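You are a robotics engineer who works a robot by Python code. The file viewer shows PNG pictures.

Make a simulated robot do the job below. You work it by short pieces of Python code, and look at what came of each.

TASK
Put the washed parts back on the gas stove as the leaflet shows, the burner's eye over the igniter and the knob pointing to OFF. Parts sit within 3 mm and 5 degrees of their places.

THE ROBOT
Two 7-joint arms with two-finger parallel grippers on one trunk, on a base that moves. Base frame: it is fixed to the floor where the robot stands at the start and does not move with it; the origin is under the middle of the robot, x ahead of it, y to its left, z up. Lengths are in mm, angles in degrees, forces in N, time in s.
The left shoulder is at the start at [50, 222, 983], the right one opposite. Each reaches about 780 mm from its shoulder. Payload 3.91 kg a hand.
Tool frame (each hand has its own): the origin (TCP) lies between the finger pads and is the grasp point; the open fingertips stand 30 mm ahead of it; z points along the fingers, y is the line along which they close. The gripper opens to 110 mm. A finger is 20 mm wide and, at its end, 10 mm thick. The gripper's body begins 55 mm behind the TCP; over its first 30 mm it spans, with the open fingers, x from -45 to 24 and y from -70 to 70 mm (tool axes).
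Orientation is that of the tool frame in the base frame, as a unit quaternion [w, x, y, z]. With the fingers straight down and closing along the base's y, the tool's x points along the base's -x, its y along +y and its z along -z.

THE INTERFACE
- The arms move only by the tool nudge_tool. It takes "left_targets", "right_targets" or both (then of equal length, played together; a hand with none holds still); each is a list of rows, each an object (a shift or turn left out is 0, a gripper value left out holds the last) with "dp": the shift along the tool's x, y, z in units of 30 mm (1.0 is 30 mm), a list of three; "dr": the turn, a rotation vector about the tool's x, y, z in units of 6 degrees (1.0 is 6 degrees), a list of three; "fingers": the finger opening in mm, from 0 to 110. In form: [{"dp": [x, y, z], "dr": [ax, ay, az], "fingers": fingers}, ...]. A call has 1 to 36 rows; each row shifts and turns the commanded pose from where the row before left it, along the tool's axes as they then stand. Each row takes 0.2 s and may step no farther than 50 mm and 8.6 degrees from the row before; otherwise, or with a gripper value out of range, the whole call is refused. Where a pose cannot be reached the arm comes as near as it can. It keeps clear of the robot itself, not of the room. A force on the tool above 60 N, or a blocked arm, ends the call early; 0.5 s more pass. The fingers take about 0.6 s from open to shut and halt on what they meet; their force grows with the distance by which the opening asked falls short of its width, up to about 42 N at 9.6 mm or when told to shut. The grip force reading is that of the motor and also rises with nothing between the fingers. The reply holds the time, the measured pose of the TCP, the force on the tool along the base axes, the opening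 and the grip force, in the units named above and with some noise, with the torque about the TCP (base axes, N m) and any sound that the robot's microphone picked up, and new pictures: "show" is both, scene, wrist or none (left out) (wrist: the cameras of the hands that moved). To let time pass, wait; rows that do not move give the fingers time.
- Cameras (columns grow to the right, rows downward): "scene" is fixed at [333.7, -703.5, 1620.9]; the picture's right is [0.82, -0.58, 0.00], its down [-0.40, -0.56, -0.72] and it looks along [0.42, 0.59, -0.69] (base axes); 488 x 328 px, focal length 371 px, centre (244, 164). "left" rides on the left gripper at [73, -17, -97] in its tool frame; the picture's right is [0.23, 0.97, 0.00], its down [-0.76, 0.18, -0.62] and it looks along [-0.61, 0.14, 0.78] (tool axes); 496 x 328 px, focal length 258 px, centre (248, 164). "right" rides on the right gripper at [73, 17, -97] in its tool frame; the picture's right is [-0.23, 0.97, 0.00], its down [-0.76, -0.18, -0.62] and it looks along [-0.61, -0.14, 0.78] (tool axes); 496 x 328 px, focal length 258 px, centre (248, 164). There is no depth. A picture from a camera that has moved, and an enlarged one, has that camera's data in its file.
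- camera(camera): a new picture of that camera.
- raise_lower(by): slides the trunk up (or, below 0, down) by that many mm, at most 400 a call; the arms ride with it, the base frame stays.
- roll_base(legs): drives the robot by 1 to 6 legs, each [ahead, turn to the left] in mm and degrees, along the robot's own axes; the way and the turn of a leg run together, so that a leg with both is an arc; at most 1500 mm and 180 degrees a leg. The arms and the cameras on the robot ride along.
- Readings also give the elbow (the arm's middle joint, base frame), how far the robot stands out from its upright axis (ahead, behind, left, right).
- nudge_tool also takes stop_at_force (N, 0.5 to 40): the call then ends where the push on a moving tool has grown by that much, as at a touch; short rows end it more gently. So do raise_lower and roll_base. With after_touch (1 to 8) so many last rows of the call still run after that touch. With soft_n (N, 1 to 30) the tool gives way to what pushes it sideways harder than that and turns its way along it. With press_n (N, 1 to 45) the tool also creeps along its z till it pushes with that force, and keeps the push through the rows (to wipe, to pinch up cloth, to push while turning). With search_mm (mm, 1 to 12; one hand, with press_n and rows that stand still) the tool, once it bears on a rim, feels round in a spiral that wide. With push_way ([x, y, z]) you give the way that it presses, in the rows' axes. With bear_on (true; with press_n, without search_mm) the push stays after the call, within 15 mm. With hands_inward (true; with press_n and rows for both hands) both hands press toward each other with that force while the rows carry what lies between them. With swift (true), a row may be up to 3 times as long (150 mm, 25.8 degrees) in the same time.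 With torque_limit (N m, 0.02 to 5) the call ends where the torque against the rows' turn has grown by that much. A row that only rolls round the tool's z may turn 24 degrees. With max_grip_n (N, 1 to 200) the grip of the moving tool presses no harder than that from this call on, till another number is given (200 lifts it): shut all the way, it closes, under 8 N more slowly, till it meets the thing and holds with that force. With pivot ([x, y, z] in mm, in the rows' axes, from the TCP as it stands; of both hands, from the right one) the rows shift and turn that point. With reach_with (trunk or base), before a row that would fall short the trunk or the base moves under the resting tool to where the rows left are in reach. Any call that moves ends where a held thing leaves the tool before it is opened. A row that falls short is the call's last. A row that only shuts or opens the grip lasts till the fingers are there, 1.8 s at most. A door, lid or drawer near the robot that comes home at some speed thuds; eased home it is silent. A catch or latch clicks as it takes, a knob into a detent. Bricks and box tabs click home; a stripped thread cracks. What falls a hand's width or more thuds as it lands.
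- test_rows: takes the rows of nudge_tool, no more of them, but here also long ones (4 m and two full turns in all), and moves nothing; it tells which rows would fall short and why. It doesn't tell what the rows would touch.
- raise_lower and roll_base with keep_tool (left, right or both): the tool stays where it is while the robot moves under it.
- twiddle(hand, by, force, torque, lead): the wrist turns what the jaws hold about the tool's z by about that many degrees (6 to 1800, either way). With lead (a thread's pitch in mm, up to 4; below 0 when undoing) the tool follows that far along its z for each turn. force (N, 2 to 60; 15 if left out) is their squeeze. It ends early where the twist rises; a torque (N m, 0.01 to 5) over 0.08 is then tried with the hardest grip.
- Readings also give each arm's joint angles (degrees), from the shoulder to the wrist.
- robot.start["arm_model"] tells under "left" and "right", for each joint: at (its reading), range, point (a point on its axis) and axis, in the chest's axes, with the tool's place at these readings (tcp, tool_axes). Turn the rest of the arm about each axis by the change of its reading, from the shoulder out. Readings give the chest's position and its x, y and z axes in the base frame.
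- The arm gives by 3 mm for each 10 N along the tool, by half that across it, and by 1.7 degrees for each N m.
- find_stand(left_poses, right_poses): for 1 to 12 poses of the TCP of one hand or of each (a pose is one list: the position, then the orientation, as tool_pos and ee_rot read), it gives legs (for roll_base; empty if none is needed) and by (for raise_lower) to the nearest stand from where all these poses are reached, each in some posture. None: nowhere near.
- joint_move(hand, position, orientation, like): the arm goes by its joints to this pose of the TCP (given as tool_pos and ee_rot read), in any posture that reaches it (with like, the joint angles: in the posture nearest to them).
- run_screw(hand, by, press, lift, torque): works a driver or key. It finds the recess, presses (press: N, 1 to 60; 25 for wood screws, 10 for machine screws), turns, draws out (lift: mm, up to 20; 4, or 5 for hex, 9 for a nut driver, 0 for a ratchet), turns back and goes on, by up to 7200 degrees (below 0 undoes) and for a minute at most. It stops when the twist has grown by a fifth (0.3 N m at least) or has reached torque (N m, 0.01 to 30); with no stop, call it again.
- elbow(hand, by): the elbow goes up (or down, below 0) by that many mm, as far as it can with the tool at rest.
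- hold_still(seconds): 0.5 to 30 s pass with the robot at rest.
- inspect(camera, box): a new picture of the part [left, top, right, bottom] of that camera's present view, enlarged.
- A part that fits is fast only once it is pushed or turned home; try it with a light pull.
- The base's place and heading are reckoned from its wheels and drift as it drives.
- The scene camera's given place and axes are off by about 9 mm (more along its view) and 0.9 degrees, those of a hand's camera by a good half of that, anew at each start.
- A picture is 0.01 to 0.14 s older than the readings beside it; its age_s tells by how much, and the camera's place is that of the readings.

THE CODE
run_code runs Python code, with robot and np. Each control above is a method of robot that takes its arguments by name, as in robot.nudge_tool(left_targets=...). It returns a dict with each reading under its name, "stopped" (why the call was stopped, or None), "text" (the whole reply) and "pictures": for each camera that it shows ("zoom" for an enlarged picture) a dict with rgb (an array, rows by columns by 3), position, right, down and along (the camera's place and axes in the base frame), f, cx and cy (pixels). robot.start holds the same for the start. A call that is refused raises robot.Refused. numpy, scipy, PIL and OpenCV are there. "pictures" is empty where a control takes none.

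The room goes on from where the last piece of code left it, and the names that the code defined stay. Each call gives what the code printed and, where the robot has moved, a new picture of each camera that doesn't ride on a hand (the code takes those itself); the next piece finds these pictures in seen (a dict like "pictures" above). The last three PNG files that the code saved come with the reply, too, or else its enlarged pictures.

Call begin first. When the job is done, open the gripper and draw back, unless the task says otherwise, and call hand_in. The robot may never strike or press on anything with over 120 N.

Request:
begin()

```text
The code runs in /workdir/runs/start0.
time_s: 0.0
left_tool_pos: [384.3, 122.1, 1168.2]
left_ee_rot: [-0.001, 0.0, 1.0, 0.0]
left_ft_force: [-0.3, -0.3, -0.1]
left_ft_torque: [-0.02, 0.0, 0.0]
left_opening: 109.9
left_grip_force: 0.0
left_joint angles: [147.8, 19.8, -107.6, 66.0, -41.1, 115.2, -131.0]
left_elbow: [209.5, 303.9, 1222.4]
right_tool_pos: [351.5, -197.5, 1163.1]
right_ee_rot: [0.001, 0.0, 1.0, 0.0]
right_ft_force: [-0.6, -0.2, 0.5]
right_ft_torque: [-0.05, 0.04, 0.02]
right_opening: 109.9
right_grip_force: 0.1
right_joint angles: [156.5, 32.7, -115.5, 78.4, -39.2, 115.2, -135.4]
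right_elbow: [161.4, -368.5, 1217.9]
trunk travel left (down, up): [-225.0, 257.0]
robot x, y, heading: [0.8, -4.6, 0.1]
stands out: [433.0, 293.0, 377.0, 441.0]
chest position: [-0.5, -1.0, 982.1]
chest axes: [[1.0, 0.0, 0.0], [0.0, 1.0, 0.0], [0.0, 0.0, 1.0]]
at 0 s; pictures: scene
```

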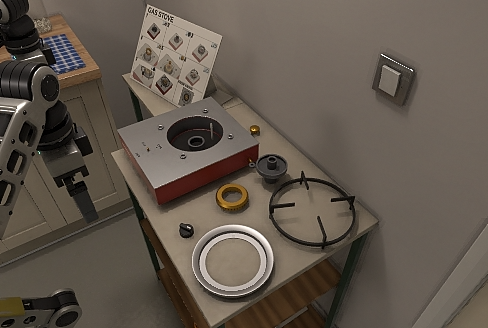

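```python
from PIL import Image
import json
def save(p,name,scale=1):
    im=Image.fromarray(np.asarray(p['rgb']).astype('uint8'))
    if scale!=1: im=im.resize((int(im.width*scale),int(im.height*scale)),Image.LANCZOS)
    im.save(name)
r=robot.inspect(camera='scene',box=[125,0,230,110]); save(r['pictures']['zoom'],'a.png')
print(r['text'])
r=robot.inspect(camera='scene',box=[110,90,280,210]); save(r['pictures']['zoom'],'b.png')
r=robot.inspect(camera='scene',box=[170,140,370,310]); save(r['pictures']['zoom'],'c.png')
print(robot.start.keys()); print(robot.start['arm_model'])
```

```text
2.98 times; it has an f, cx and cy of its own
dict_keys(['stopped', 'text', 'time_s', 'left_tool_pos', 'left_ee_rot', 'left_ft_force', 'left_ft_torque', 'left_opening', 'left_grip_force', 'left_joint angles', 'left_elbow', 'right_tool_pos', 'right_ee_rot', 'right_ft_force', 'right_ft_torque', 'right_opening', 'right_grip_force', 'right_joint angles', 'right_elbow', 'trunk travel left (down, up)', 'robot x, y, heading', 'stands out', 'chest position', 'chest axes', 'pictures', 'arm_model'])
{'left': {'at': [147.79, 19.77, -107.59, 66.01, -41.07, 115.16, -131.0], 'range': [[-66.0, 170.0], [-23.0, 147.0], [-147.0, 147.0], [2.0, 144.0], [-164.0, 164.0], [-115.0, 115.0], [-172.0, 172.0]], 'point': [[50.0, 157.8, 0.0], [50.0, 222.2, 0.0], [94.8, 252.4, 71.1], [207.8, 304.9, 239.2], [268.3, 255.5, 292.1], [384.7, 122.0, 375.5], [384.8, 121.9, 320.5]], 'axis': [[0.0, -1.0, 0.0], [-0.8461, 0.0, 0.533], [-0.5016, -0.3382, -0.7963], [0.7521, 0.2844, -0.5945], [-0.5945, 0.6821, -0.4258], [0.7538, 0.6571, 0.0], [-0.0004, 0.0005, 1.0]], 'slides': [False, False, False, False, False, False, False], 'tcp': [384.8, 121.9, 185.5], 'tool_axes': [[-1.0, -0.0012, -0.0004], [-0.0012, 1.0, -0.0005], [0.0004, -0.0005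, -1.0]]}, 'right': {'at': [156.53, 32.65, -115.52, 78.35, -39.24, 115.16, -135.42], 'range': [[-66.0, 170.0], [-23.0, 147.0], [-147.0, 147.0], [2.0, 144.0], [-164.0, 164.0], [-115.0, 115.0], [-172.0, 172.0]], 'point': [[50.0, -157.8, 0.0], [50.0, -222.2, 0.0], [79.9, -270.4, 69.0], [161.6, -367.6, 235.3], [225.2, -322.7, 288.6], [351.4, -198.3, 371.9], [351.4, -198.3, 316.9]], 'axis': [[0.0, -1.0, 0.0], [0.9173, 0.0, -0.3982], [0.3353, -0.5395, 0.7723], [-0.7352, 0.3627, 0.5726], [0.6446, 0.6352, 0.4253], [-0.7019, 0.7123, 0.0], [0.0001, 0.0001, -1.0]], 'slides': [False, False, False, False, False, False, False], 'tcp': [351.4, -198.3, 181.9], 'tool_axes': [[-1.0, 0.0, -0.0001], [0.0, 1.0, 0.0001], [0.0001, 0.0001, -1.0]]}}
at 0 s; pictures: a.png, b.png, c.png
```

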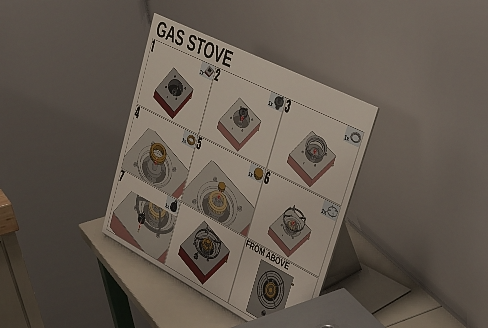

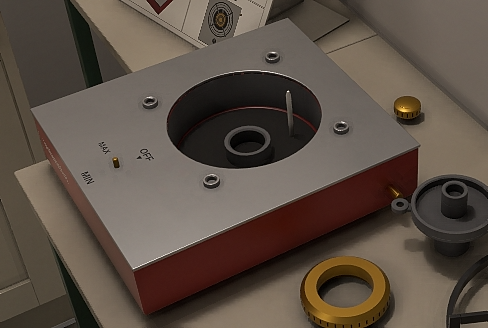

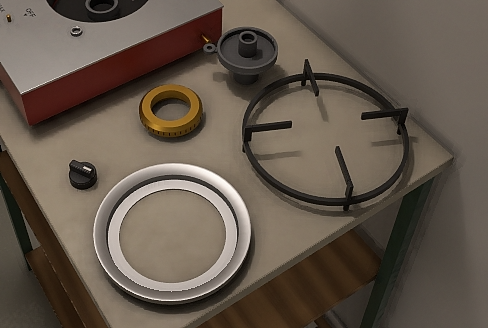

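```python
r=robot.inspect(camera='scene',box=[135,12,226,72]); save(r['pictures']['zoom'],'a.png',2)
r=robot.inspect(camera='scene',box=[128,50,219,110]); save(r['pictures']['zoom'],'b.png',2)
L=robot.camera(camera='left')['pictures']['left'];R=robot.camera(camera='right')['pictures']['right']
Image.fromarray(np.hstack([L['rgb'],R['rgb']])).save('c.png')
print({k:v for k,v in L.items() if k!='rgb'})
print({k:v for k,v in robot.start['pictures']['scene'].items() if k!='rgb'})
```

```text
{'position': array([ 311.6,  106.3, 1266.1]), 'right': array([-2.281e-01,  9.737e-01, -8.000e-04]), 'down': array([0.7606, 0.1788, 0.624 ]), 'along': array([ 0.6077,  0.1417, -0.7814]), 'f': 258.0, 'cx': 248.0, 'cy': 164.0, 'age_s': 0.036}
{'position': array([ 333.7, -703.5, 1620.9]), 'right': array([ 0.8167, -0.5771,  0.    ]), 'down': array([-0.3978, -0.5629, -0.7245]), 'along': array([ 0.4181,  0.5917, -0.6893]), 'f': 370.7, 'cx': 244.0, 'cy': 164.0, 'age_s': 0.041}
at 0 s; pictures: a.png, b.png, c.png
```

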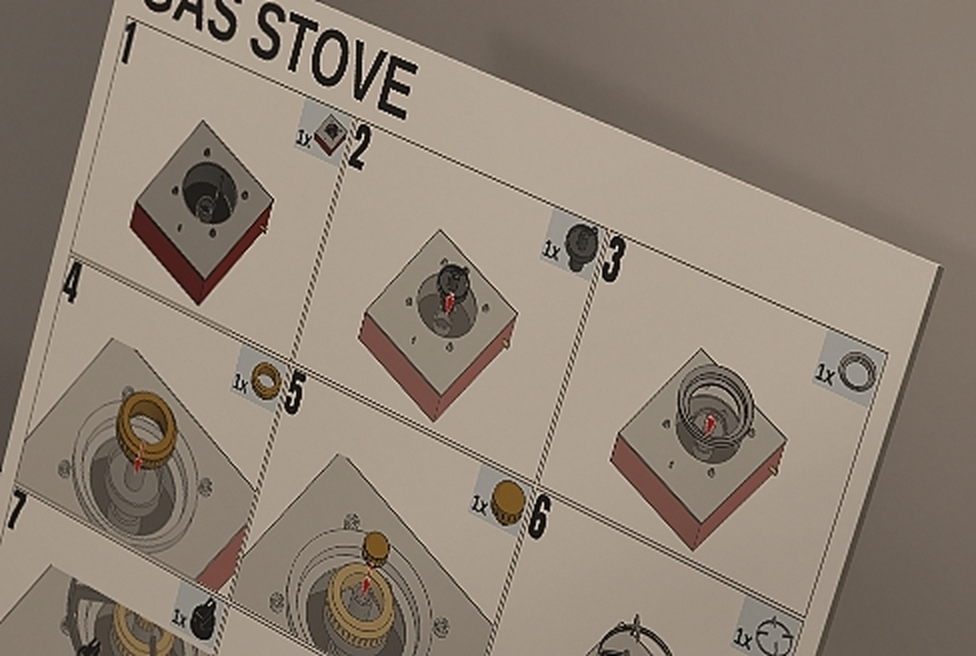

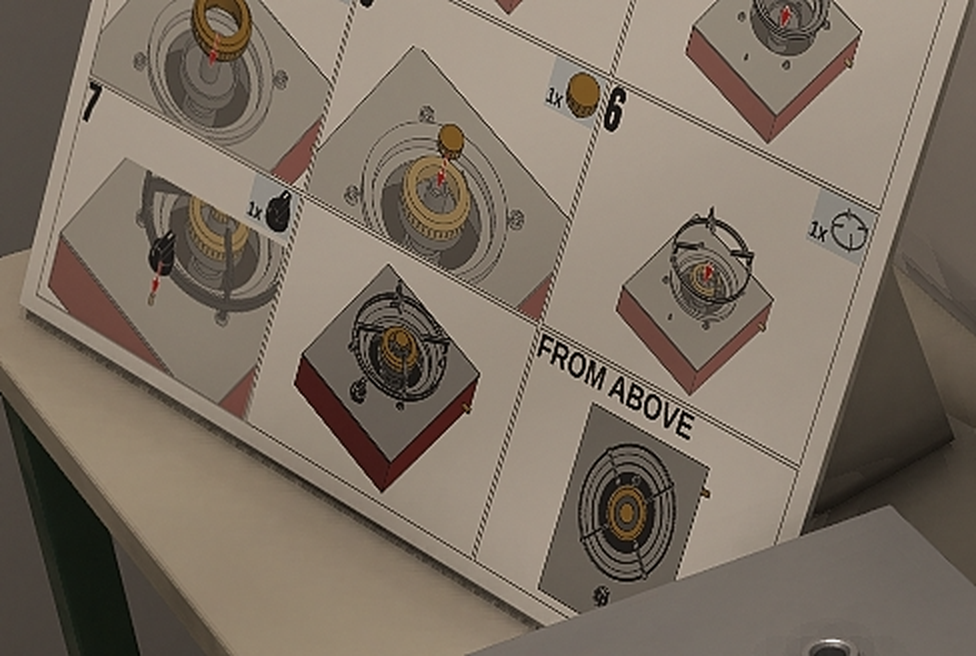

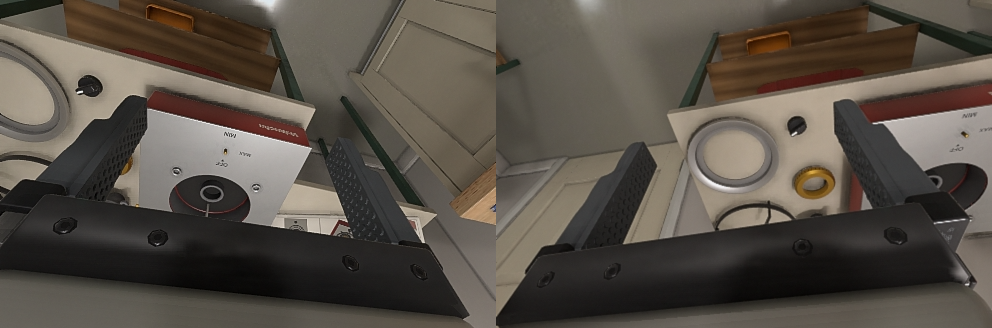

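```python
from scipy.spatial.transform import Rotation as Rot
import cv2
np.set_printoptions(precision=2,suppress=True,linewidth=150)
def ray(p,u,v):
    d=np.array(p['along'])+np.array(p['right'])*(u-p['cx'])/p['f']+np.array(p['down'])*(v-p['cy'])/p['f']
    return np.array(p['position'],float),d/np.linalg.norm(d)
def onz(p,u,v,z):
    o,d=ray(p,u,v); return o+d*(z-o[2])/d[2]
def proj(p,X):
    X=np.asarray(X,float)-np.array(p['position'])
    z=X@np.array(p['along'])
    return np.stack([p['cx']+p['f']*(X@np.array(p['right']))/z,p['cy']+p['f']*(X@np.array(p['down']))/z],-1)
def tri(obs):
    A=np.zeros((3,3));b=np.zeros(3);rs=[]
    for p,u,v in obs:
        o,d=ray(p,u,v);M=np.eye(3)-np.outer(d,d);A+=M;b+=M@o;rs.append((o,M))
    X=np.linalg.solve(A,b)
    return X,np.array([np.linalg.norm(M@(X-o)) for o,M in rs])
S0=robot.start['pictures']['scene'];L0=L;R0=R
print('knob',tri([(S0,186,229),(L0,88,85),(R0,300,125)]))
print('spindle',tri([(S0,150,146),(L0,226,151),(R0,469,133)]))
print('ring',tri([(S0,232,194),(R0,318,182)]))
print('socket',tri([(S0,196.5,139.5),(L0,212,192)]))
print('stove corner',tri([(S0,156,189),(L0,147,108)]))
print('stove corner2',tri([(S0,117,129),(L0,311,148)]))
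print('table corner',tri([(S0,111,152),(L0,314,106)]))
print('tray',tri([(S0,233,260),(R0,234,156)]))
for n,(u,v) in dict(burner=(271,163),cap=(255,130),sup=(312,211),tc=(378,220),leafl=(131,77),leafr=(190,106)).items(): print(n,onz(S0,u,v,770))
```

```text
knob (array([ 549.93, -135.02,  819.46]), array([3.4 , 3.36, 5.72]))
spindle (array([582.18, 128.41, 899.81]), array([8.35, 4.25, 6.19]))
ring (array([ 707.01, -114.07,  832.06]), array([6.47, 6.47]))
socket (array([729.84, 122.64, 861.05]), array([6.17, 6.17]))
stove corner (array([533.  , -10.61, 881.51]), array([1.59, 1.59]))
stove corner2 (array([536.23, 269.95, 902.8 ]), array([0.93, 0.93]))
table corner (array([497.13, 276.71, 820.49]), array([2.5, 2.5]))
tray (array([ 594.98, -284.56,  823.34]), array([3.44, 3.44]))
burner [926.25 -21.16 770.  ]
cap [987.83 151.98 770.  ]
sup [ 897.38 -252.03  770.  ]
tc [1029.58 -385.98  770.  ]
leafl [763.86 770.84 770.  ]
leafr [867.59 424.99 770.  ]
at 0 s; pictures: none, as the robot has not moved
```

```python
ST={}
def upd(r):
    for k,v in r.items():
        if k not in('pictures','text','arm_model'): ST[k]=v
    return r
upd(robot.start)
def q2R(q): return Rot.from_quat([q[1],q[2],q[3],q[0]])
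def R2q(R):
    q=R.as_quat(); return [float(q[3]),float(q[0]),float(q[1]),float(q[2])]
def pose(h): return np.array(ST[h+'_tool_pos'],float),q2R(ST[h+'_ee_rot'])
RD=q2R([0,0,1,0])
def down(yaw=0,pitch=0,roll=0):
    # yaw about base z; pitch>0 leans fingers forward (away from camera side)
    return Rot.from_euler('z',yaw,degrees=True)*Rot.from_euler('y',-pitch,degrees=True)*Rot.from_euler('x',roll,degrees=True)*RD
def mkrows(p0,R0,p1,R1,step=25,astep=6,fingers=None,nmin=1):
    p1=np.array(p1,float)
    rv=(R0.inv()*R1).as_rotvec()
    n=int(max(nmin,np.ceil(np.linalg.norm(p1-p0)/step),np.ceil(np.degrees(np.linalg.norm(rv))/astep)))
    rows=[]
    for i in range(n):
        Ri=R0*Rot.from_rotvec(rv*i/n)
        row={'dp':[float(x) for x in Ri.inv().apply((p1-p0)/n)/30],'dr':[float(x) for x in np.degrees(rv)/n/6]}
        if fingers is not None: row['fingers']=float(fingers)
        rows.append(row)
    return rows
def brief(r,h):
    p,R=pose(h)
    z=R.apply([0,0,1]); x=R.apply([-1,0,0])
    print(h,'t',ST['time_s'],'pos',p,'z',z.round(3),'yaw %.1f'%np.degrees(np.arctan2(x[1],x[0])),'F',ST[h+'_ft_force'],'T',ST[h+'_ft_torque'],'open',ST[h+'_opening'],'grip',ST[h+'_grip_force'],'stopped',r.get('stopped'))
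    ex=[l for l in r['text'].split('\n') if not any(l.startswith(k) for k in ('time_s','left_','right_','trunk travel','robot x','stands out','chest '))]
    if ex: print('   ',' | '.join(ex))
def go(h,p=None,R=None,step=25,astep=6,fingers=None,quiet=False,**kw):
    p0,R0=pose(h)
    if p is None:p=p0
    if R is None:R=R0
    rows=mkrows(p0,R0,p,R,step,astep,fingers)
    for i in range(0,len(rows),36):
        r=upd(robot.nudge_tool(**{h+'_targets':rows[i:i+36]},**kw))
        if r['stopped']: break
    if not quiet or r['stopped']: brief(r,h)
    return r
def test(h,p,R):
    p0,R0=pose(h)
    rows=mkrows(p0,R0,p,R,50,8)
    print(robot.test_rows(**{h+'_targets':rows[:36]})['text'])
def P(p,R): return [float(x) for x in p]+R2q(R)
for n,(u,v) in dict(burner=(271,163),cap=(255,130),sup=(312,211),tc=(378,220),tc2=(212,327)).items(): print(n,onz(S0,u,v,820))
print(robot.find_stand(right_poses=[P([880,-60,850],down()),P([730,125,1000],down()),P([590,-280,840],down()),P([870,-280,900],down())])['text'])
print(robot.find_stand(left_poses=[P([950,100,840],down()),P([730,125,1000],down())])['text'])
test('right',[700,-200,1100],down())
test('left',[650,120,1100],down())
save(robot.camera(camera='scene')['pictures']['scene'],'a.png',2)
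```

```text
burner [891.44 -61.25 820.  ]
cap [949.4  101.71 820.  ]
sup [ 864.26 -278.55  820.  ]
tc [ 988.69 -404.64  820.  ]
tc2 [ 470.92 -390.41  820.  ]
legs: [[0.0, -26.6], [167.7, 0.0], [0.0, 86.6]]
by: 100.0
legs: None
by: None
right hand would fall short: row 5, 6, 7, 8 (row 5: joint 3, 6, 7 at its end (1 is at the shoulder); short by 46.0 mm and 0.0 degrees; no clear posture reaches the last pose from here; it does with the base 200.0 mm ahead and 0.0 to the left and the trunk moved by 150.0; with reach_with the robot looks for a place from which the rows are in reach)
left hand would fall short: row 3, 4, 5, 6 (row 3: joint 3, 6 at its end (1 is at the shoulder); short by 6.0 mm and 0.0 degrees; no clear posture reaches the last pose from here; it does with the base 100.0 mm ahead and 0.0 to the left and the trunk moved by 150.0; with reach_with the robot looks for a place from which the rows are in reach)
at 0 s; pictures: scene, a.png
```

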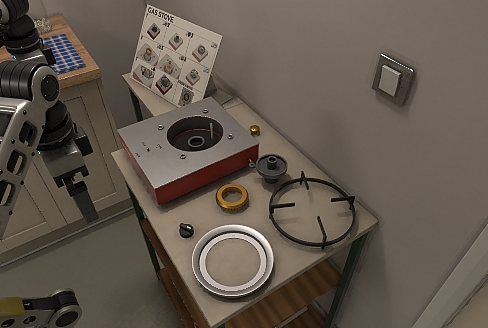

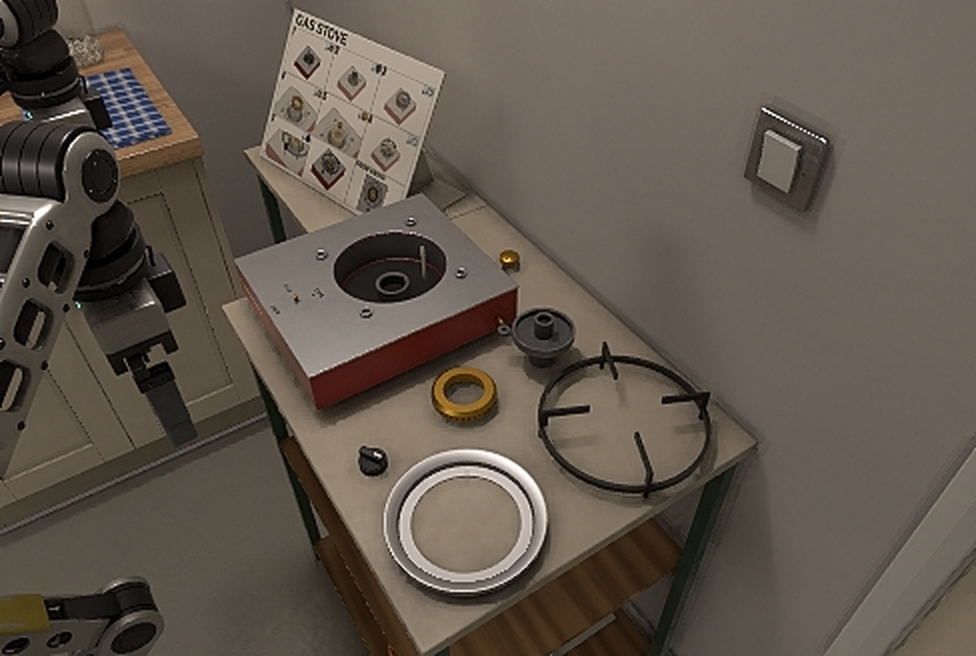

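```python
def fs(h,L):
    print(robot.find_stand(**{h+'_poses':[P(p,R) for p,R in L]})['text'].replace('\n',' '))
for yaw in (0,30,60,-30):
  for pitch in (0,20):
    print(yaw,pitch,'cap right',end=' ');fs('right',[([950,100,835],down(yaw,pitch)),([730,125,1000],down(yaw,pitch))])
for yaw in (0,-30,-60):
    print(yaw,'cap left',end=' ');fs('left',[([950,100,835],down(yaw,20)),([730,125,1000],down(yaw,20))])
print('burner');fs('right',[([890,-60,860],down(0)),([730,125,1000],down(90))])
print('tray');fs('right',[([595,-285,830],down(0)),([730,125,1000],down(0))])
r=robot.inspect(camera='scene',box=[0,164,244,328]); save(r['pictures']['zoom'],'a.png',2)
```

```text
0 0 cap right legs: None by: None
0 20 cap right legs: [[0.0, 45.0], [212.1, 0.0], [0.0, 15.0]] by: 0.0
30 0 cap right legs: None by: None
30 20 cap right legs: [[0.0, 26.6], [167.7, 0.0], [0.0, 33.4]] by: 0.0
60 0 cap right legs: None by: None
60 20 cap right legs: [[0.0, 26.6], [167.7, 0.0], [0.0, 33.4]] by: 0.0
-30 0 cap right legs: None by: None
-30 20 cap right legs: [[0.0, 45.0], [212.1, 0.0], [0.0, 15.0]] by: 0.0
0 cap left legs: [[150.0, 0.0], [0.0, -60.0]] by: 0.0
-30 cap left legs: [[0.0, 26.6], [167.7, 0.0], [0.0, -86.6]] by: 0.0
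-60 cap left legs: [[0.0, 26.6], [167.7, 0.0], [0.0, -86.6]] by: 0.0
burner
legs: [[150.0, 0.0], [0.0, 60.0]] by: 0.0
tray
legs: [[0.0, 45.0], [212.1, 0.0], [0.0, -15.0]] by: 100.0
at 0 s; pictures: scene, a.png
```

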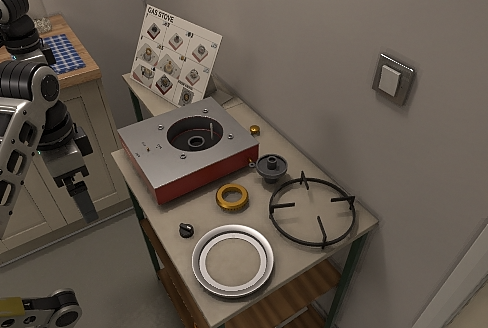

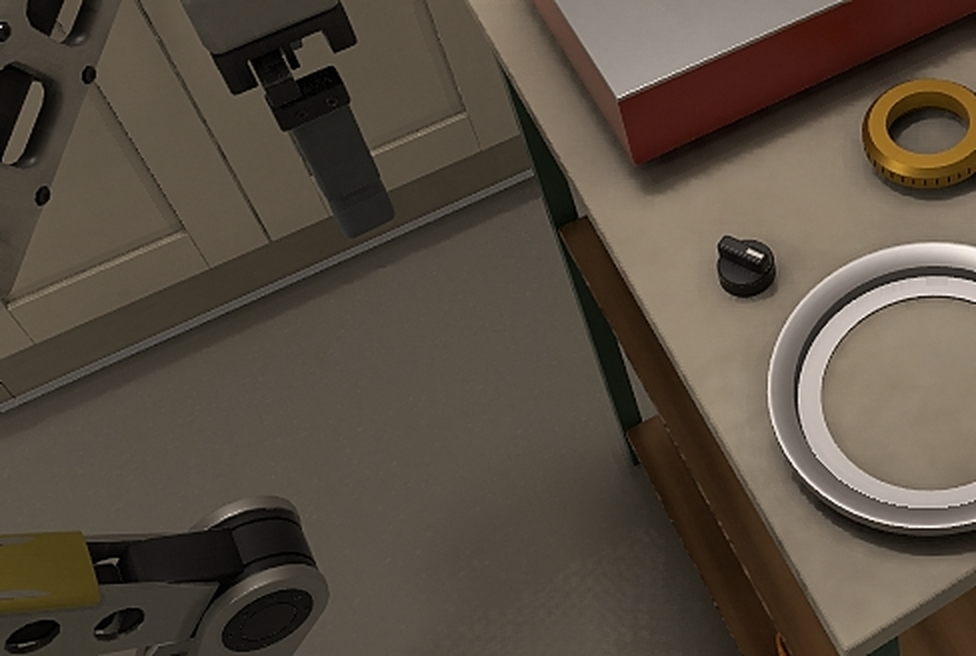

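```python
from scipy.optimize import least_squares
AM=robot.start['arm_model']
def rodr(a,t):
    K=np.array([[0,-a[2],a[1]],[a[2],0,-a[0]],[-a[1],a[0],0]]);return np.eye(3)+np.sin(t)*K+(1-np.cos(t))*K@K
def fk(h,q,full=False):
    m=AM[h];R=np.eye(3);t=np.zeros(3);pts=[];axs=[]
    for i in range(7):
        a=np.array(m['axis'][i]);a=a/np.linalg.norm(a);p=np.array(m['point'][i])
        pts.append(R@p+t);axs.append(R@a)
        Ri=rodr(a,np.radians(q[i]-m['at'][i]))
        t=t+R@(p-Ri@p);R=R@Ri
    Rt=R@np.array(m['tool_axes']).T; pt=R@np.array(m['tcp'])+t
    return (pt,Rt,np.array(pts),np.array(axs)) if full else (pt,Rt)
def ik(h,p,R,base,q0=None,ntry=6,seed=0):
    # base=(x,y,heading,chest z)
    Rb=Rot.from_euler('z',base[2],degrees=True)
    pc=Rb.inv().apply(np.array(p,float)-[base[0],base[1],base[3]]);Rc=(Rb.inv()*R).as_matrix()
    rg=np.array(AM[h]['range']);mid=rg.mean(1);hw=(rg[:,1]-rg[:,0])/2
    rng=np.random.default_rng(seed);out=[]
    for k in range(ntry):
        q=np.array(q0 if (k==0 and q0 is not None) else mid+hw*rng.uniform(-.8,.8,7),float)
        for it in range(80):
            pt,Rt,pts,axs=fk(h,q,True)
            e=np.r_[(pc-pt)/300,cv2.Rodrigues(Rc@Rt.T)[0].ravel()]
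            J=np.vstack([np.cross(axs,pt-pts).T/300,axs.T])
            Jp=J.T@np.linalg.inv(J@J.T+1e-3*np.eye(6))
            u=(q-mid)/hw
            dq=Jp@e+(np.eye(7)-np.linalg.pinv(J)@J)@(-0.3*u**7)*(it<65)
            dq=dq/max(1,np.abs(dq).max()/0.4)
            q=np.clip(q+np.degrees(dq),rg[:,0],rg[:,1])
        pt,Rt,pts,axs=fk(h,q,True)
        err=np.linalg.norm(pt-pc)+300*np.linalg.norm(cv2.Rodrigues(Rc@Rt.T)[0])
        marg=np.min(np.minimum(q-rg[:,0],rg[:,1]-q))
        el=Rb.apply(pts[3])+[base[0],base[1],base[3]]
        out.append((round(err,1),round(marg,1),q.round(0),el.round(0)))
    out.sort(key=lambda o:(max(o[0],1),-o[1]))
    return out
import time
t=time.time()
tg=dict(burner=[890,-60,860],cap=[950,100,835],tray=[595,-285,830],sup=[864,-278,860],ring=[707,-114,830],knob=[550,-135,830],ctr=[730,125,900],ctrhi=[730,125,1030],spin=[582,128,910])
for base in [(165,0,60,1050),(165,50,60,1100)]:
  print(base)
  for n,p in tg.items():
    s=''
    for yaw in(-45,0,45,90):
        o=ik('right',p,down(yaw),base,q0=AM['right']['at'],ntry=2)[0]
        s+=f' | {yaw}: e{o[0]} m{o[1]} ez{o[3][2]}'
    print(n,s)
print(time.time()-t)
print(onz(S0,100,68,900),onz(S0,0,268,0),onz(S0,130,210,0))
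```

```text
(165, 0, 60, 1050)
burner  | -45: e0.0 m25.2 ez1051.0 | 0: e0.0 m37.1 ez1104.0 | 45: e0.0 m29.8 ez1071.0 | 90: e0.0 m27.9 ez1063.0
cap  | -45: e7.0 m12.8 ez1038.0 | 0: e7.0 m12.8 ez1038.0 | 45: e7.7 m0.0 ez1039.0 | 90: e7.0 m12.8 ez1039.0
tray  | -45: e48.3 m0.0 ez1263.0 | 0: e51.2 m0.0 ez1262.0 | 45: e0.0 m9.2 ez1234.0 | 90: e0.0 m4.7 ez1273.0
sup  | -45: e0.0 m33.2 ez1088.0 | 0: e0.0 m33.0 ez1100.0 | 45: e0.0 m25.8 ez1180.0 | 90: e0.0 m30.0 ez1161.0
ring  | -45: e0.0 m20.9 ez1116.0 | 0: e0.0 m20.9 ez1114.0 | 45: e0.0 m20.4 ez1138.0 | 90: e0.0 m9.0 ez1259.0
knob  | -45: e66.8 m0.0 ez1224.0 | 0: e64.1 m0.0 ez1277.0 | 45: e66.8 m0.0 ez1262.0 | 90: e51.4 m0.0 ez1288.0
ctr  | -45: e0.0 m19.5 ez1061.0 | 0: e0.0 m19.5 ez1061.0 | 45: e0.0 m19.4 ez1061.0 | 90: e0.0 m18.1 ez1055.0
ctrhi  | -45: e0.0 m10.5 ez1261.0 | 0: e0.0 m6.4 ez1311.0 | 45: e0.0 m4.6 ez1115.0 | 90: e0.0 m4.6 ez1115.0
spin  | -45: e0.0 m14.0 ez1070.0 | 0: e0.0 m14.0 ez1070.0 | 45: e0.0 m14.0 ez1070.0 | 90: e0.0 m14.0 ez1068.0
(165, 50, 60, 1100)
burner  | -45: e0.0 m36.4 ez1104.0 | 0: e0.0 m45.6 ez1144.0 | 45: e0.0 m22.7 ez1217.0 | 90: e0.0 m44.0 ez1138.0
cap  | -45: e0.0 m16.3 ez1065.0 | 0: e0.0 m13.1 ez1064.0 | 45: e0.0 m16.4 ez1062.0 | 90: e0.0 m16.3 ez1066.0
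tray  | -45: e0.0 m1.8 ez1274.0 | 0: e0.0 m1.8 ez1274.0 | 45: e0.0 m22.5 ez1248.0 | 90: e0.0 m14.1 ez1284.0
sup  | -45: e0.0 m36.2 ez1117.0 | 0: e0.0 m35.9 ez1111.0 | 45: e0.0 m37.8 ez1176.0 | 90: e0.0 m38.4 ez1169.0
ring  | -45: e0.0 m19.3 ez1242.0 | 0: e0.0 m19.4 ez1237.0 | 45: e0.0 m19.6 ez1211.0 | 90: e0.0 m13.9 ez1287.0
knob  | -45: e0.0 m0.1 ez1302.0 | 0: e0.0 m0.1 ez1303.0 | 45: e0.0 m0.1 ez1306.0 | 90: e0.0 m0.1 ez1308.0
ctr  | -45: e0.0 m26.9 ez1100.0 | 0: e0.0 m26.9 ez1100.0 | 45: e0.0 m35.8 ez1182.0 | 90: e0.0 m10.8 ez1291.0
ctrhi  | -45: e0.0 m14.0 ez1312.0 | 0: e0.0 m6.4 ez1367.0 | 45: e0.0 m4.3 ez1116.0 | 90: e0.0 m12.7 ez1304.0
spin  | -45: e0.0 m6.0 ez1100.0 | 0: e0.0 m6.0 ez1100.0 | 45: e0.0 m6.0 ez1100.0 | 90: e0.0 m5.9 ez1100.0
6.306118965148926
[626.65 678.37 900.  ] [-85.92 774.07   0.  ] [578.29 751.23   0.  ]
at 0 s; pictures: none, as the robot has not moved
```

```python
r=upd(robot.raise_lower(by=140));brief(r,'right')
r=upd(robot.roll_base(legs=[[0,17],[165,0],[0,43]]));print(r['text'])
```

```text
right t 2.2 pos [ 351.7 -198.9 1303.8] z [ 0.  0. -1.] yaw 0.0 F [-0.2, -0.6, -0.4] T [0.02, 0.0, 0.05] open 109.9 grip 0.0 stopped None
time_s: 6.9
left_tool_pos: [238.8, 444.2, 1308.9]
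left_ee_rot: [0.0, -0.508, 0.861, -0.001]
left_ft_force: [-0.7, 0.4, -1.0]
left_ft_torque: [-0.02, 0.01, 0.04]
left_opening: 109.9
left_grip_force: 0.1
left_joint angles: [147.7, 19.7, -107.4, 65.8, -41.2, 115.3, -131.0]
left_elbow: [-4.9, 376.6, 1358.4]
right_tool_pos: [503.1, 259.6, 1305.2]
right_ee_rot: [0.001, -0.507, 0.862, 0.0]
right_ft_force: [-0.3, -0.7, 0.3]
right_ft_torque: [0.02, 0.0, 0.02]
right_opening: 109.9
right_grip_force: 0.0
right_joint angles: [156.4, 32.7, -115.2, 78.3, -39.4, 115.4, -135.3]
right_elbow: [559.5, 9.3, 1357.3]
trunk travel left (down, up): [-364.0, 118.0]
robot x, y, heading: [159.7, 49.2, 61.2]
stands out: [433.0, 293.0, 376.0, 441.0]
chest position: [158.7, 49.0, 1121.5]
chest axes: [[0.4843, 0.8749, -0.0001], [-0.8749, 0.4843, -0.0001], [0.0, 0.0001, 1.0]]
at 7 s; pictures: scene
```

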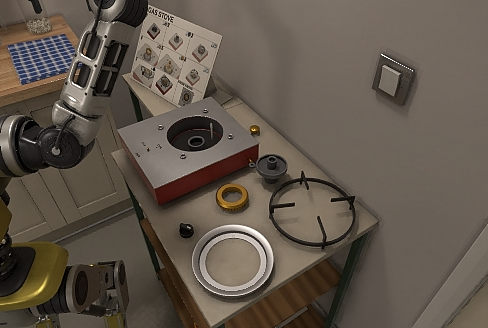

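```python
def base():
    b=ST['robot x, y, heading'];return (b[0],b[1],b[2],ST['chest position'][2])
def cam(h='right'):
    r=robot.camera(camera=h);p=r['pictures'][h];p['tool']=pose(h);return p
def zoom(box,h='right'):
    r=robot.inspect(camera=h,box=[float(b) for b in box]);p=r['pictures']['zoom']
    if h!='scene':p['tool']=pose(h)
    return p
test('right',[620,300,1200],down(55,25))
r=go('right',[620,300,1200],down(55,25))
p=cam();save(p,'a.png',2)
print(ST['right_joint angles'])
```

```text
every row is in reach
right t 8.8 pos [ 618.4  300.2 1197.6] z [ 0.24  0.34 -0.91] yaw 54.9 F [0.4, 0.0, -0.7] T [0.01, 0.0, 0.03] open 109.9 grip 0.0 stopped None
    right joints allow a turn about the tool's z of: [310.0, -40.0]
[149.1, 53.7, -117.5, 101.2, -72.2, 89.2, -132.2]
at 9 s; pictures: scene, a.png
```

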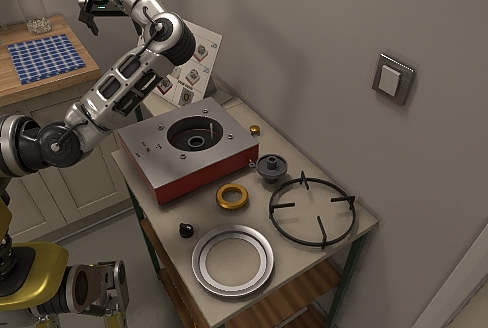

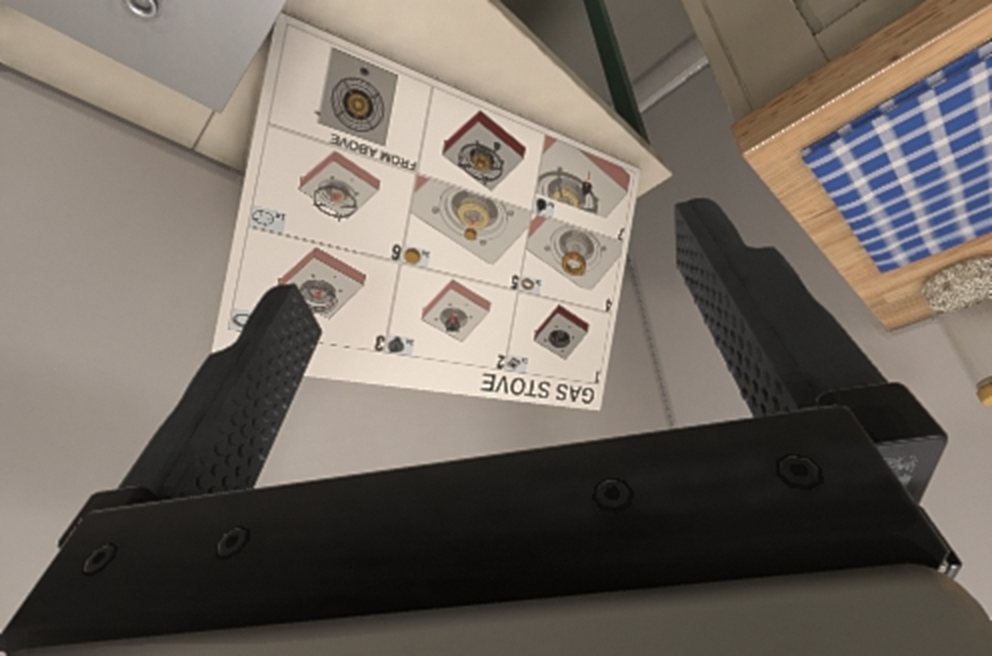

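```python
def saver(p,name,scale=1):
    im=Image.fromarray(np.asarray(p['rgb']).astype('uint8')).rotate(180)
    if scale!=1: im=im.resize((int(im.width*scale),int(im.height*scale)),Image.LANCZOS)
    im.save(name)
def zc(u,v,k=6,h='right'):
    w=(496 if h!='scene' else 488)/k/2;hh=328/k/2
    u=min(max(u,w),2*k*w-w);v=min(max(v,hh),328-hh)
    return zoom([u-w,v-hh,u+w,v+hh],h)
def grid(ps,name,rot=True,cols=2,scale=1):
    ims=[np.rot90(p['rgb'],2) if rot else p['rgb'] for p in ps]
    H=max(i.shape[0] for i in ims);W=max(i.shape[1] for i in ims)
    rows=(len(ims)+cols-1)//cols
    G=np.zeros((rows*H,cols*W,3),'uint8')
    for k,i in enumerate(ims): G[k//cols*H:k//cols*H+i.shape[0],k%cols*W:k%cols*W+i.shape[1]]=i
    im=Image.fromarray(G)
    if scale!=1: im=im.resize((int(im.width*scale),int(im.height*scale)),Image.LANCZOS)
    im.save(name)
saver(zc(180,50),'a.png',2)
grid([zc(225,157),zc(168,140),zc(285,125),zc(235,112)],'b.png',scale=1.3)
grid([zc(168,95),zc(290,92),zc(242,75),zc(280,165)],'c.png',scale=1.3)
```

```text
at 9 s; pictures: a.png, b.png, c.png
```

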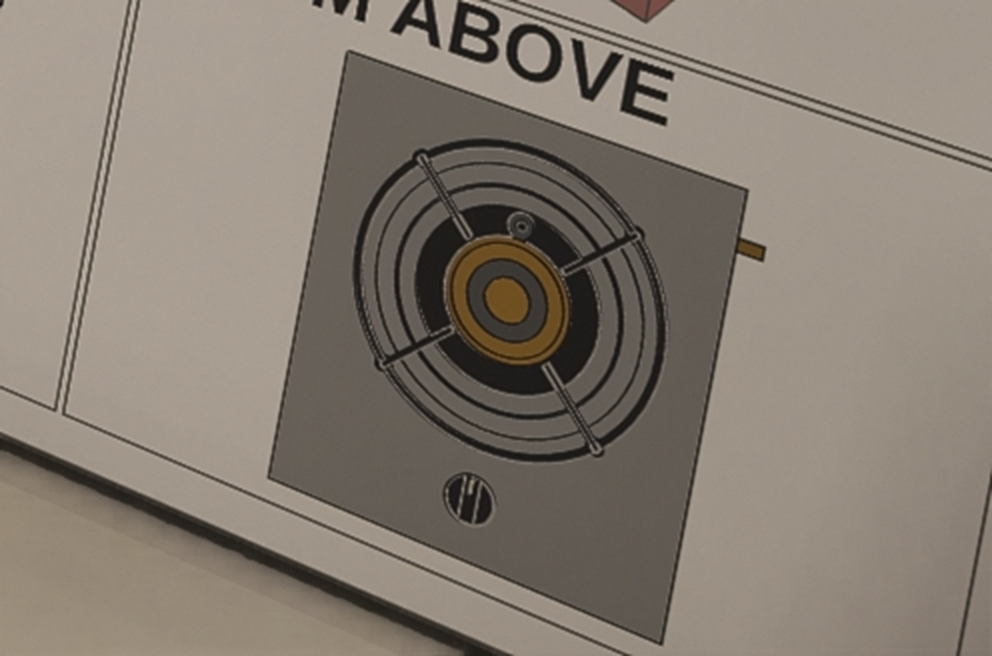

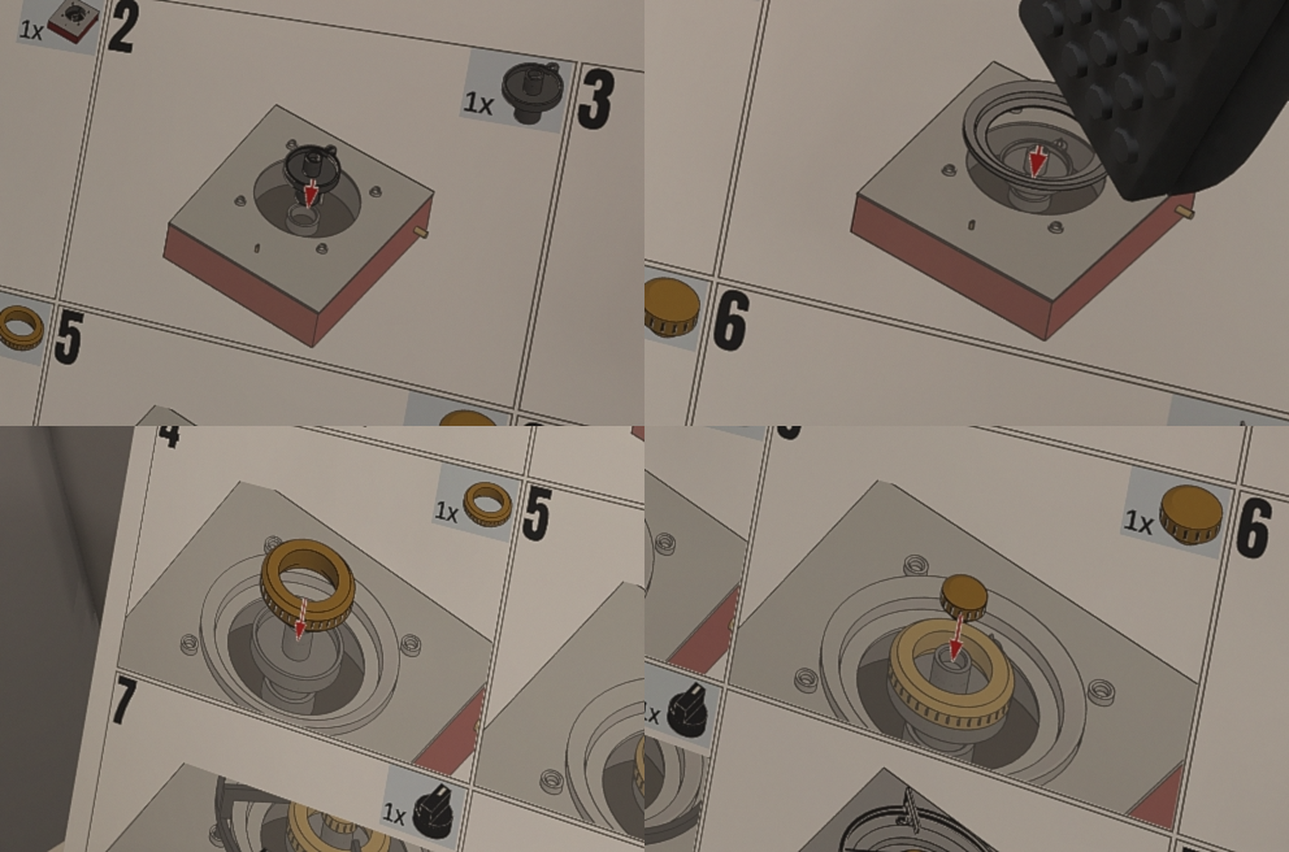

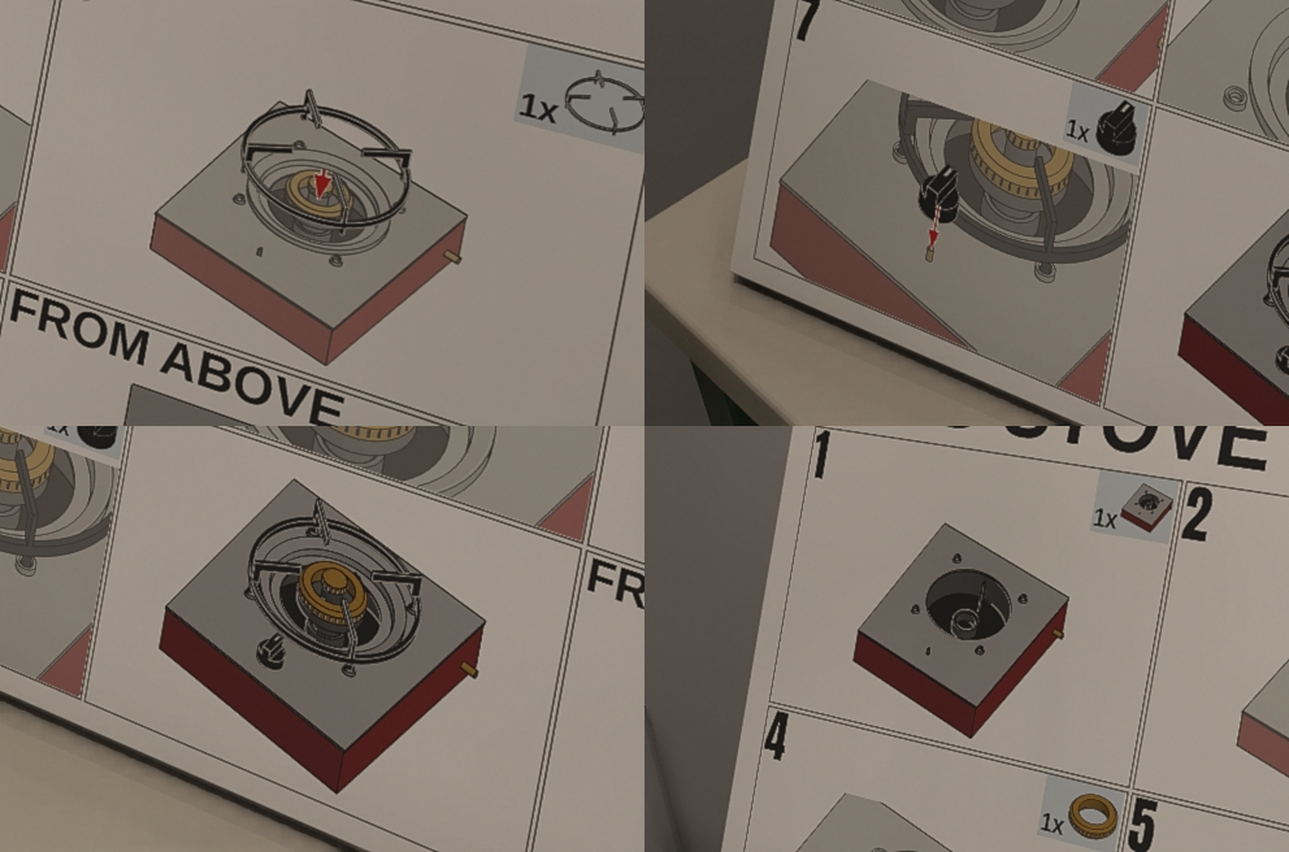

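```python
z=zc(100,60);print({k:v for k,v in z.items() if k not in('rgb','tool')},z['rgb'].shape);print({k:v for k,v in p.items() if k not in('rgb','tool')})
test('right',[690,120,1060],down(0))
r=go('right',[690,120,1060],down(0))
p=cam();saver(p,'a.png',2)
print(ST['right_joint angles'],ST['right_elbow'])
```

```text
{'position': array([ 542.3,  222.3, 1257.3]), 'right': array([-0.68,  0.73,  0.1 ]), 'down': array([0.4 , 0.25, 0.88]), 'along': array([ 0.62,  0.64, -0.46]), 'f': 1549.0, 'cx': 1136.7, 'cy': 788.5, 'age_s': 0.039} (328, 496, 3)
{'position': array([ 542.3,  222.3, 1257.3]), 'right': array([-0.68,  0.73,  0.1 ]), 'down': array([0.4 , 0.25, 0.88]), 'along': array([ 0.62,  0.64, -0.46]), 'f': 258.0, 'cx': 248.0, 'cy': 164.0, 'age_s': 0.039}
every row is in reach
right t 11.2 pos [ 692.6  119.8 1061.8] z [ 0.01 -0.   -1.  ] yaw -0.1 F [-0.2, 0.9, 0.8] T [0.03, -0.02, 0.02] open 109.9 grip 0.2 stopped None
    right joints allow a turn about the tool's z of: [260.0, -70.0]
[147.8, 89.2, -122.5, 111.2, -80.0, 113.2, -95.1] [649.2, -140.2, 1136.5]
at 11 s; pictures: scene, a.png
```

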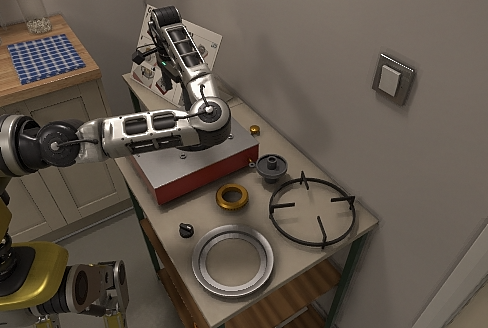

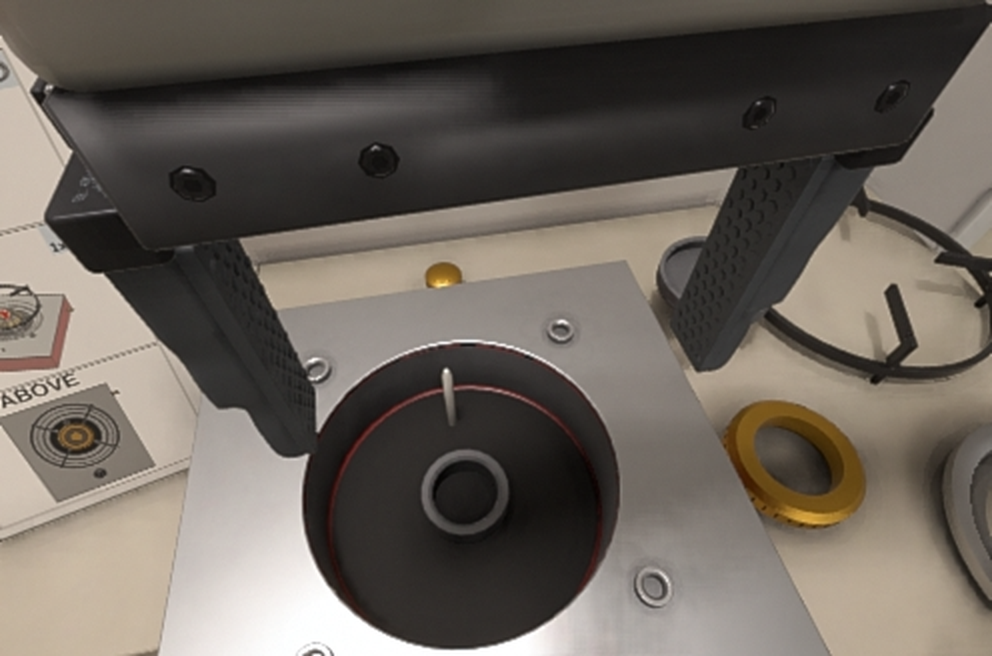

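```python
def meanpose(h='right',n=4):
    ps=[];qs=[]
    for i in range(n):
        r=robot.camera(camera=h)
        pp=r['pictures'][h]
        ps.append(np.r_[pp['position'],pp['right'],pp['down'],pp['along']])
    return np.array(ps)
print(meanpose())
print(robot.camera(camera='right').keys())
for i in range(4):
    r=upd(robot.hold_still(seconds=0.5));print(r['right_tool_pos'],r['right_ee_rot'],r['right_joint angles'])
def hires(h='right',k=3,rows=2):
    W,H=496,328
    img=np.zeros((H*rows,W*k,3),'uint8')
    for j in range(rows):
        for i in range(k):
            z=robot.inspect(camera=h,box=[W*i/k,H*j/k,W*(i+1)/k,H*(j+1)/k])['pictures']['zoom']
            if i==0 and j==0: z0=z
            # warp to exact common intrinsics
            f=258.0*k;s=f/z['f']
            cx=248.0*k-W*i;cy=164.0*k-H*j
            M=np.array([[s,0,cx-s*z['cx']+0.5*s-0.5],[0,s,cy-s*z['cy']+0.5*s-0.5]])
            img[H*j:H*(j+1),W*i:W*(i+1)]=cv2.warpAffine(z['rgb'],M,(W,H),flags=cv2.INTER_LINEAR,borderMode=cv2.BORDER_REPLICATE)
    out=dict(rgb=np.ascontiguousarray(np.rot90(img,2)),position=np.array(z0['position']),right=-np.array(z0['right']),down=-np.array(z0['down']),along=np.array(z0['along']),f=258.0*k,cx=W*k-248.0*k,cy=H*rows-164.0*k,tool=pose(h))
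    return out
t=time.time();V={};V['s0']=hires();print(time.time()-t)
save(V['s0'],'a.png')
```

```text
[[ 617.9   135.4  1160.      0.23    0.97    0.      0.76   -0.18    0.63    0.61   -0.14   -0.78]
 [ 617.9   135.4  1160.      0.23    0.97    0.      0.76   -0.18    0.63    0.61   -0.14   -0.78]
 [ 617.9   135.4  1160.      0.23    0.97    0.      0.76   -0.18    0.63    0.61   -0.14   -0.78]
 [ 617.9   135.4  1160.      0.23    0.97    0.      0.76   -0.18    0.63    0.61   -0.14   -0.78]]
dict_keys(['stopped', 'text', 'taken', 'pictures'])
[692.6, 119.9, 1061.9] [0.004, 0.0, 1.0, 0.0] [147.8, 89.1, -122.5, 111.2, -80.0, 113.2, -95.2]
[692.6, 120.0, 1062.0] [0.004, 0.0, 1.0, 0.0] [147.8, 89.0, -122.5, 111.2, -80.0, 113.2, -95.2]
[692.6, 120.0, 1062.0] [0.004, 0.0, 1.0, 0.0] [147.8, 89.0, -122.5, 111.2, -80.0, 113.2, -95.2]
[692.6, 120.0, 1062.0] [0.004, 0.0, 1.0, 0.0] [147.8, 89.1, -122.5, 111.2, -80.0, 113.2, -95.2]
1.778597354888916
at 13 s; pictures: scene, a.png
```

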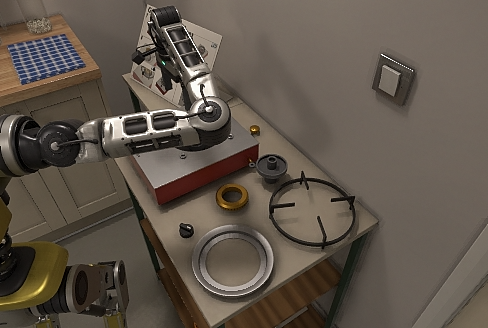

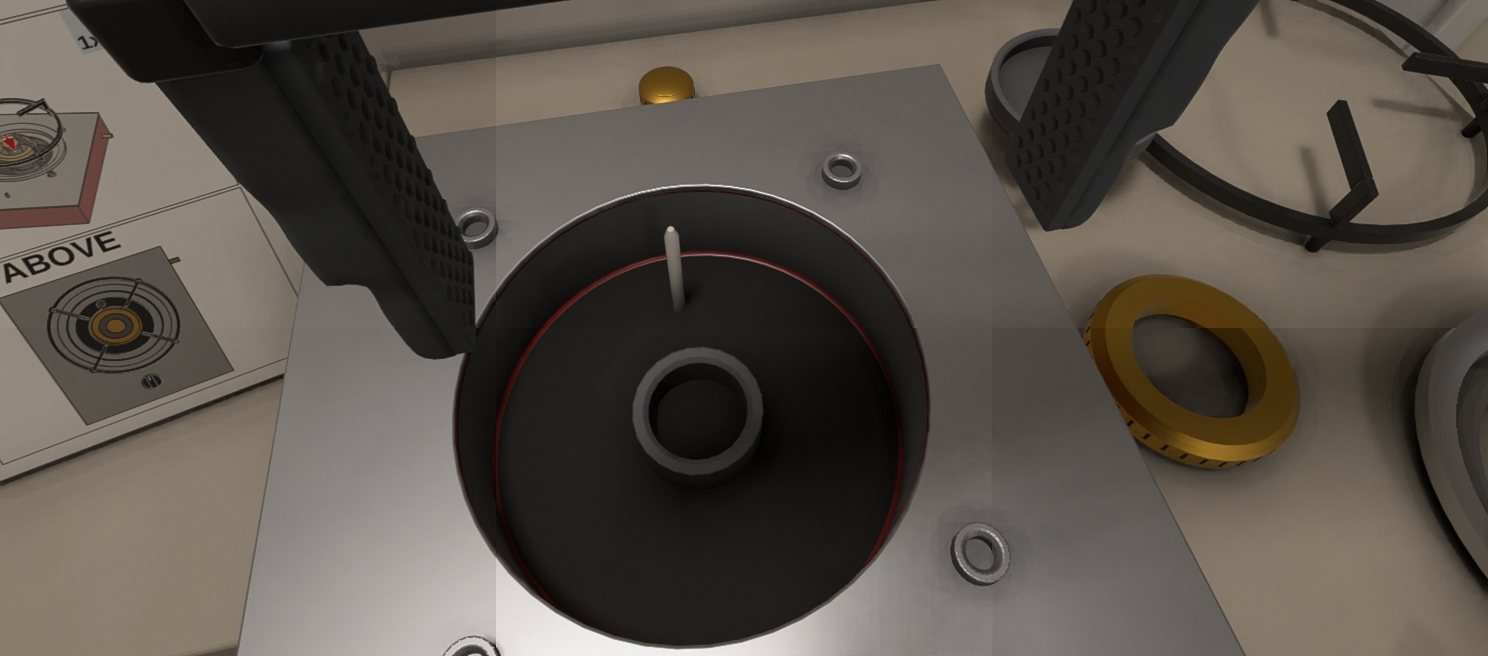

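```python
r=upd(robot.raise_lower(by=60,keep_tool='right'));brief(r,'right');print(base())
C=np.array([730,120,890.])
def around(yaw,d,z,c=None):
    c=C if c is None else np.array(c)
    return np.array([c[0]-d*np.cos(np.radians(yaw)),c[1]-d*np.sin(np.radians(yaw)),z])
def view(name,p,R,**kw):
    r=go('right',p,R,**kw)
    upd(robot.hold_still(seconds=0.5))
    V[name]=hires();print(name,ST['right_joint angles'],ST['right_elbow'])
view('s1',around(60,70,1080),down(60))
view('s2',around(0,75,1080),down(0))
view('s3',around(-90,70,1080),down(-90))
save(V['s1'],'a.png');save(V['s2'],'b.png');save(V['s3'],'c.png')
```

```text
right t 14.7 pos [ 692.5  119.9 1061.7] z [ 0.01  0.   -1.  ] yaw 0.0 F [-1.1, 0.3, 0.2] T [-0.03, -0.01, 0.05] open 109.9 grip 0.0 stopped None
(159.8, 49.2, 61.2, 1179.6)
right t 17.3 pos [ 695.4   57.1 1081. ] z [-0.  0. -1.] yaw 60.2 F [0.2, 0.3, -0.4] T [-0.01, 0.01, 0.02] open 109.9 grip 0.0 stopped None
    right joints allow a turn about the tool's z of: [330.0, 0.0]
s1 [122.5, 103.7, -99.0, 117.8, -85.8, 113.5, -163.4] [614.8, -192.8, 1155.8]
right t 20.4 pos [ 655.5  122.6 1079.8] z [ 0.  0. -1.] yaw 0.1 F [-0.1, -0.2, -0.4] T [0.03, 0.02, 0.0] open 109.9 grip 0.0 stopped None
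    right joints allow a turn about the tool's z of: [260.0, -80.0]
s2 [115.8, 92.5, -97.1, 121.5, -81.0, 106.5, -88.7] [641.7, -152.9, 1186.7]
right t 24.5 pos [ 729.1  187.7 1079.4] z [-0. -0. -1.] yaw -90.2 F [-0.3, -0.2, -0.3] T [0.01, -0.02, -0.01] open 109.9 grip 0.0 stopped None
    right joints allow a turn about the tool's z of: [180.0, -160.0]
s3 [111.9, 77.7, -99.1, 97.6, -83.8, 101.7, -8.8] [667.4, -85.7, 1208.1]
at 25 s; pictures: scene, a.png, b.png, c.png
```

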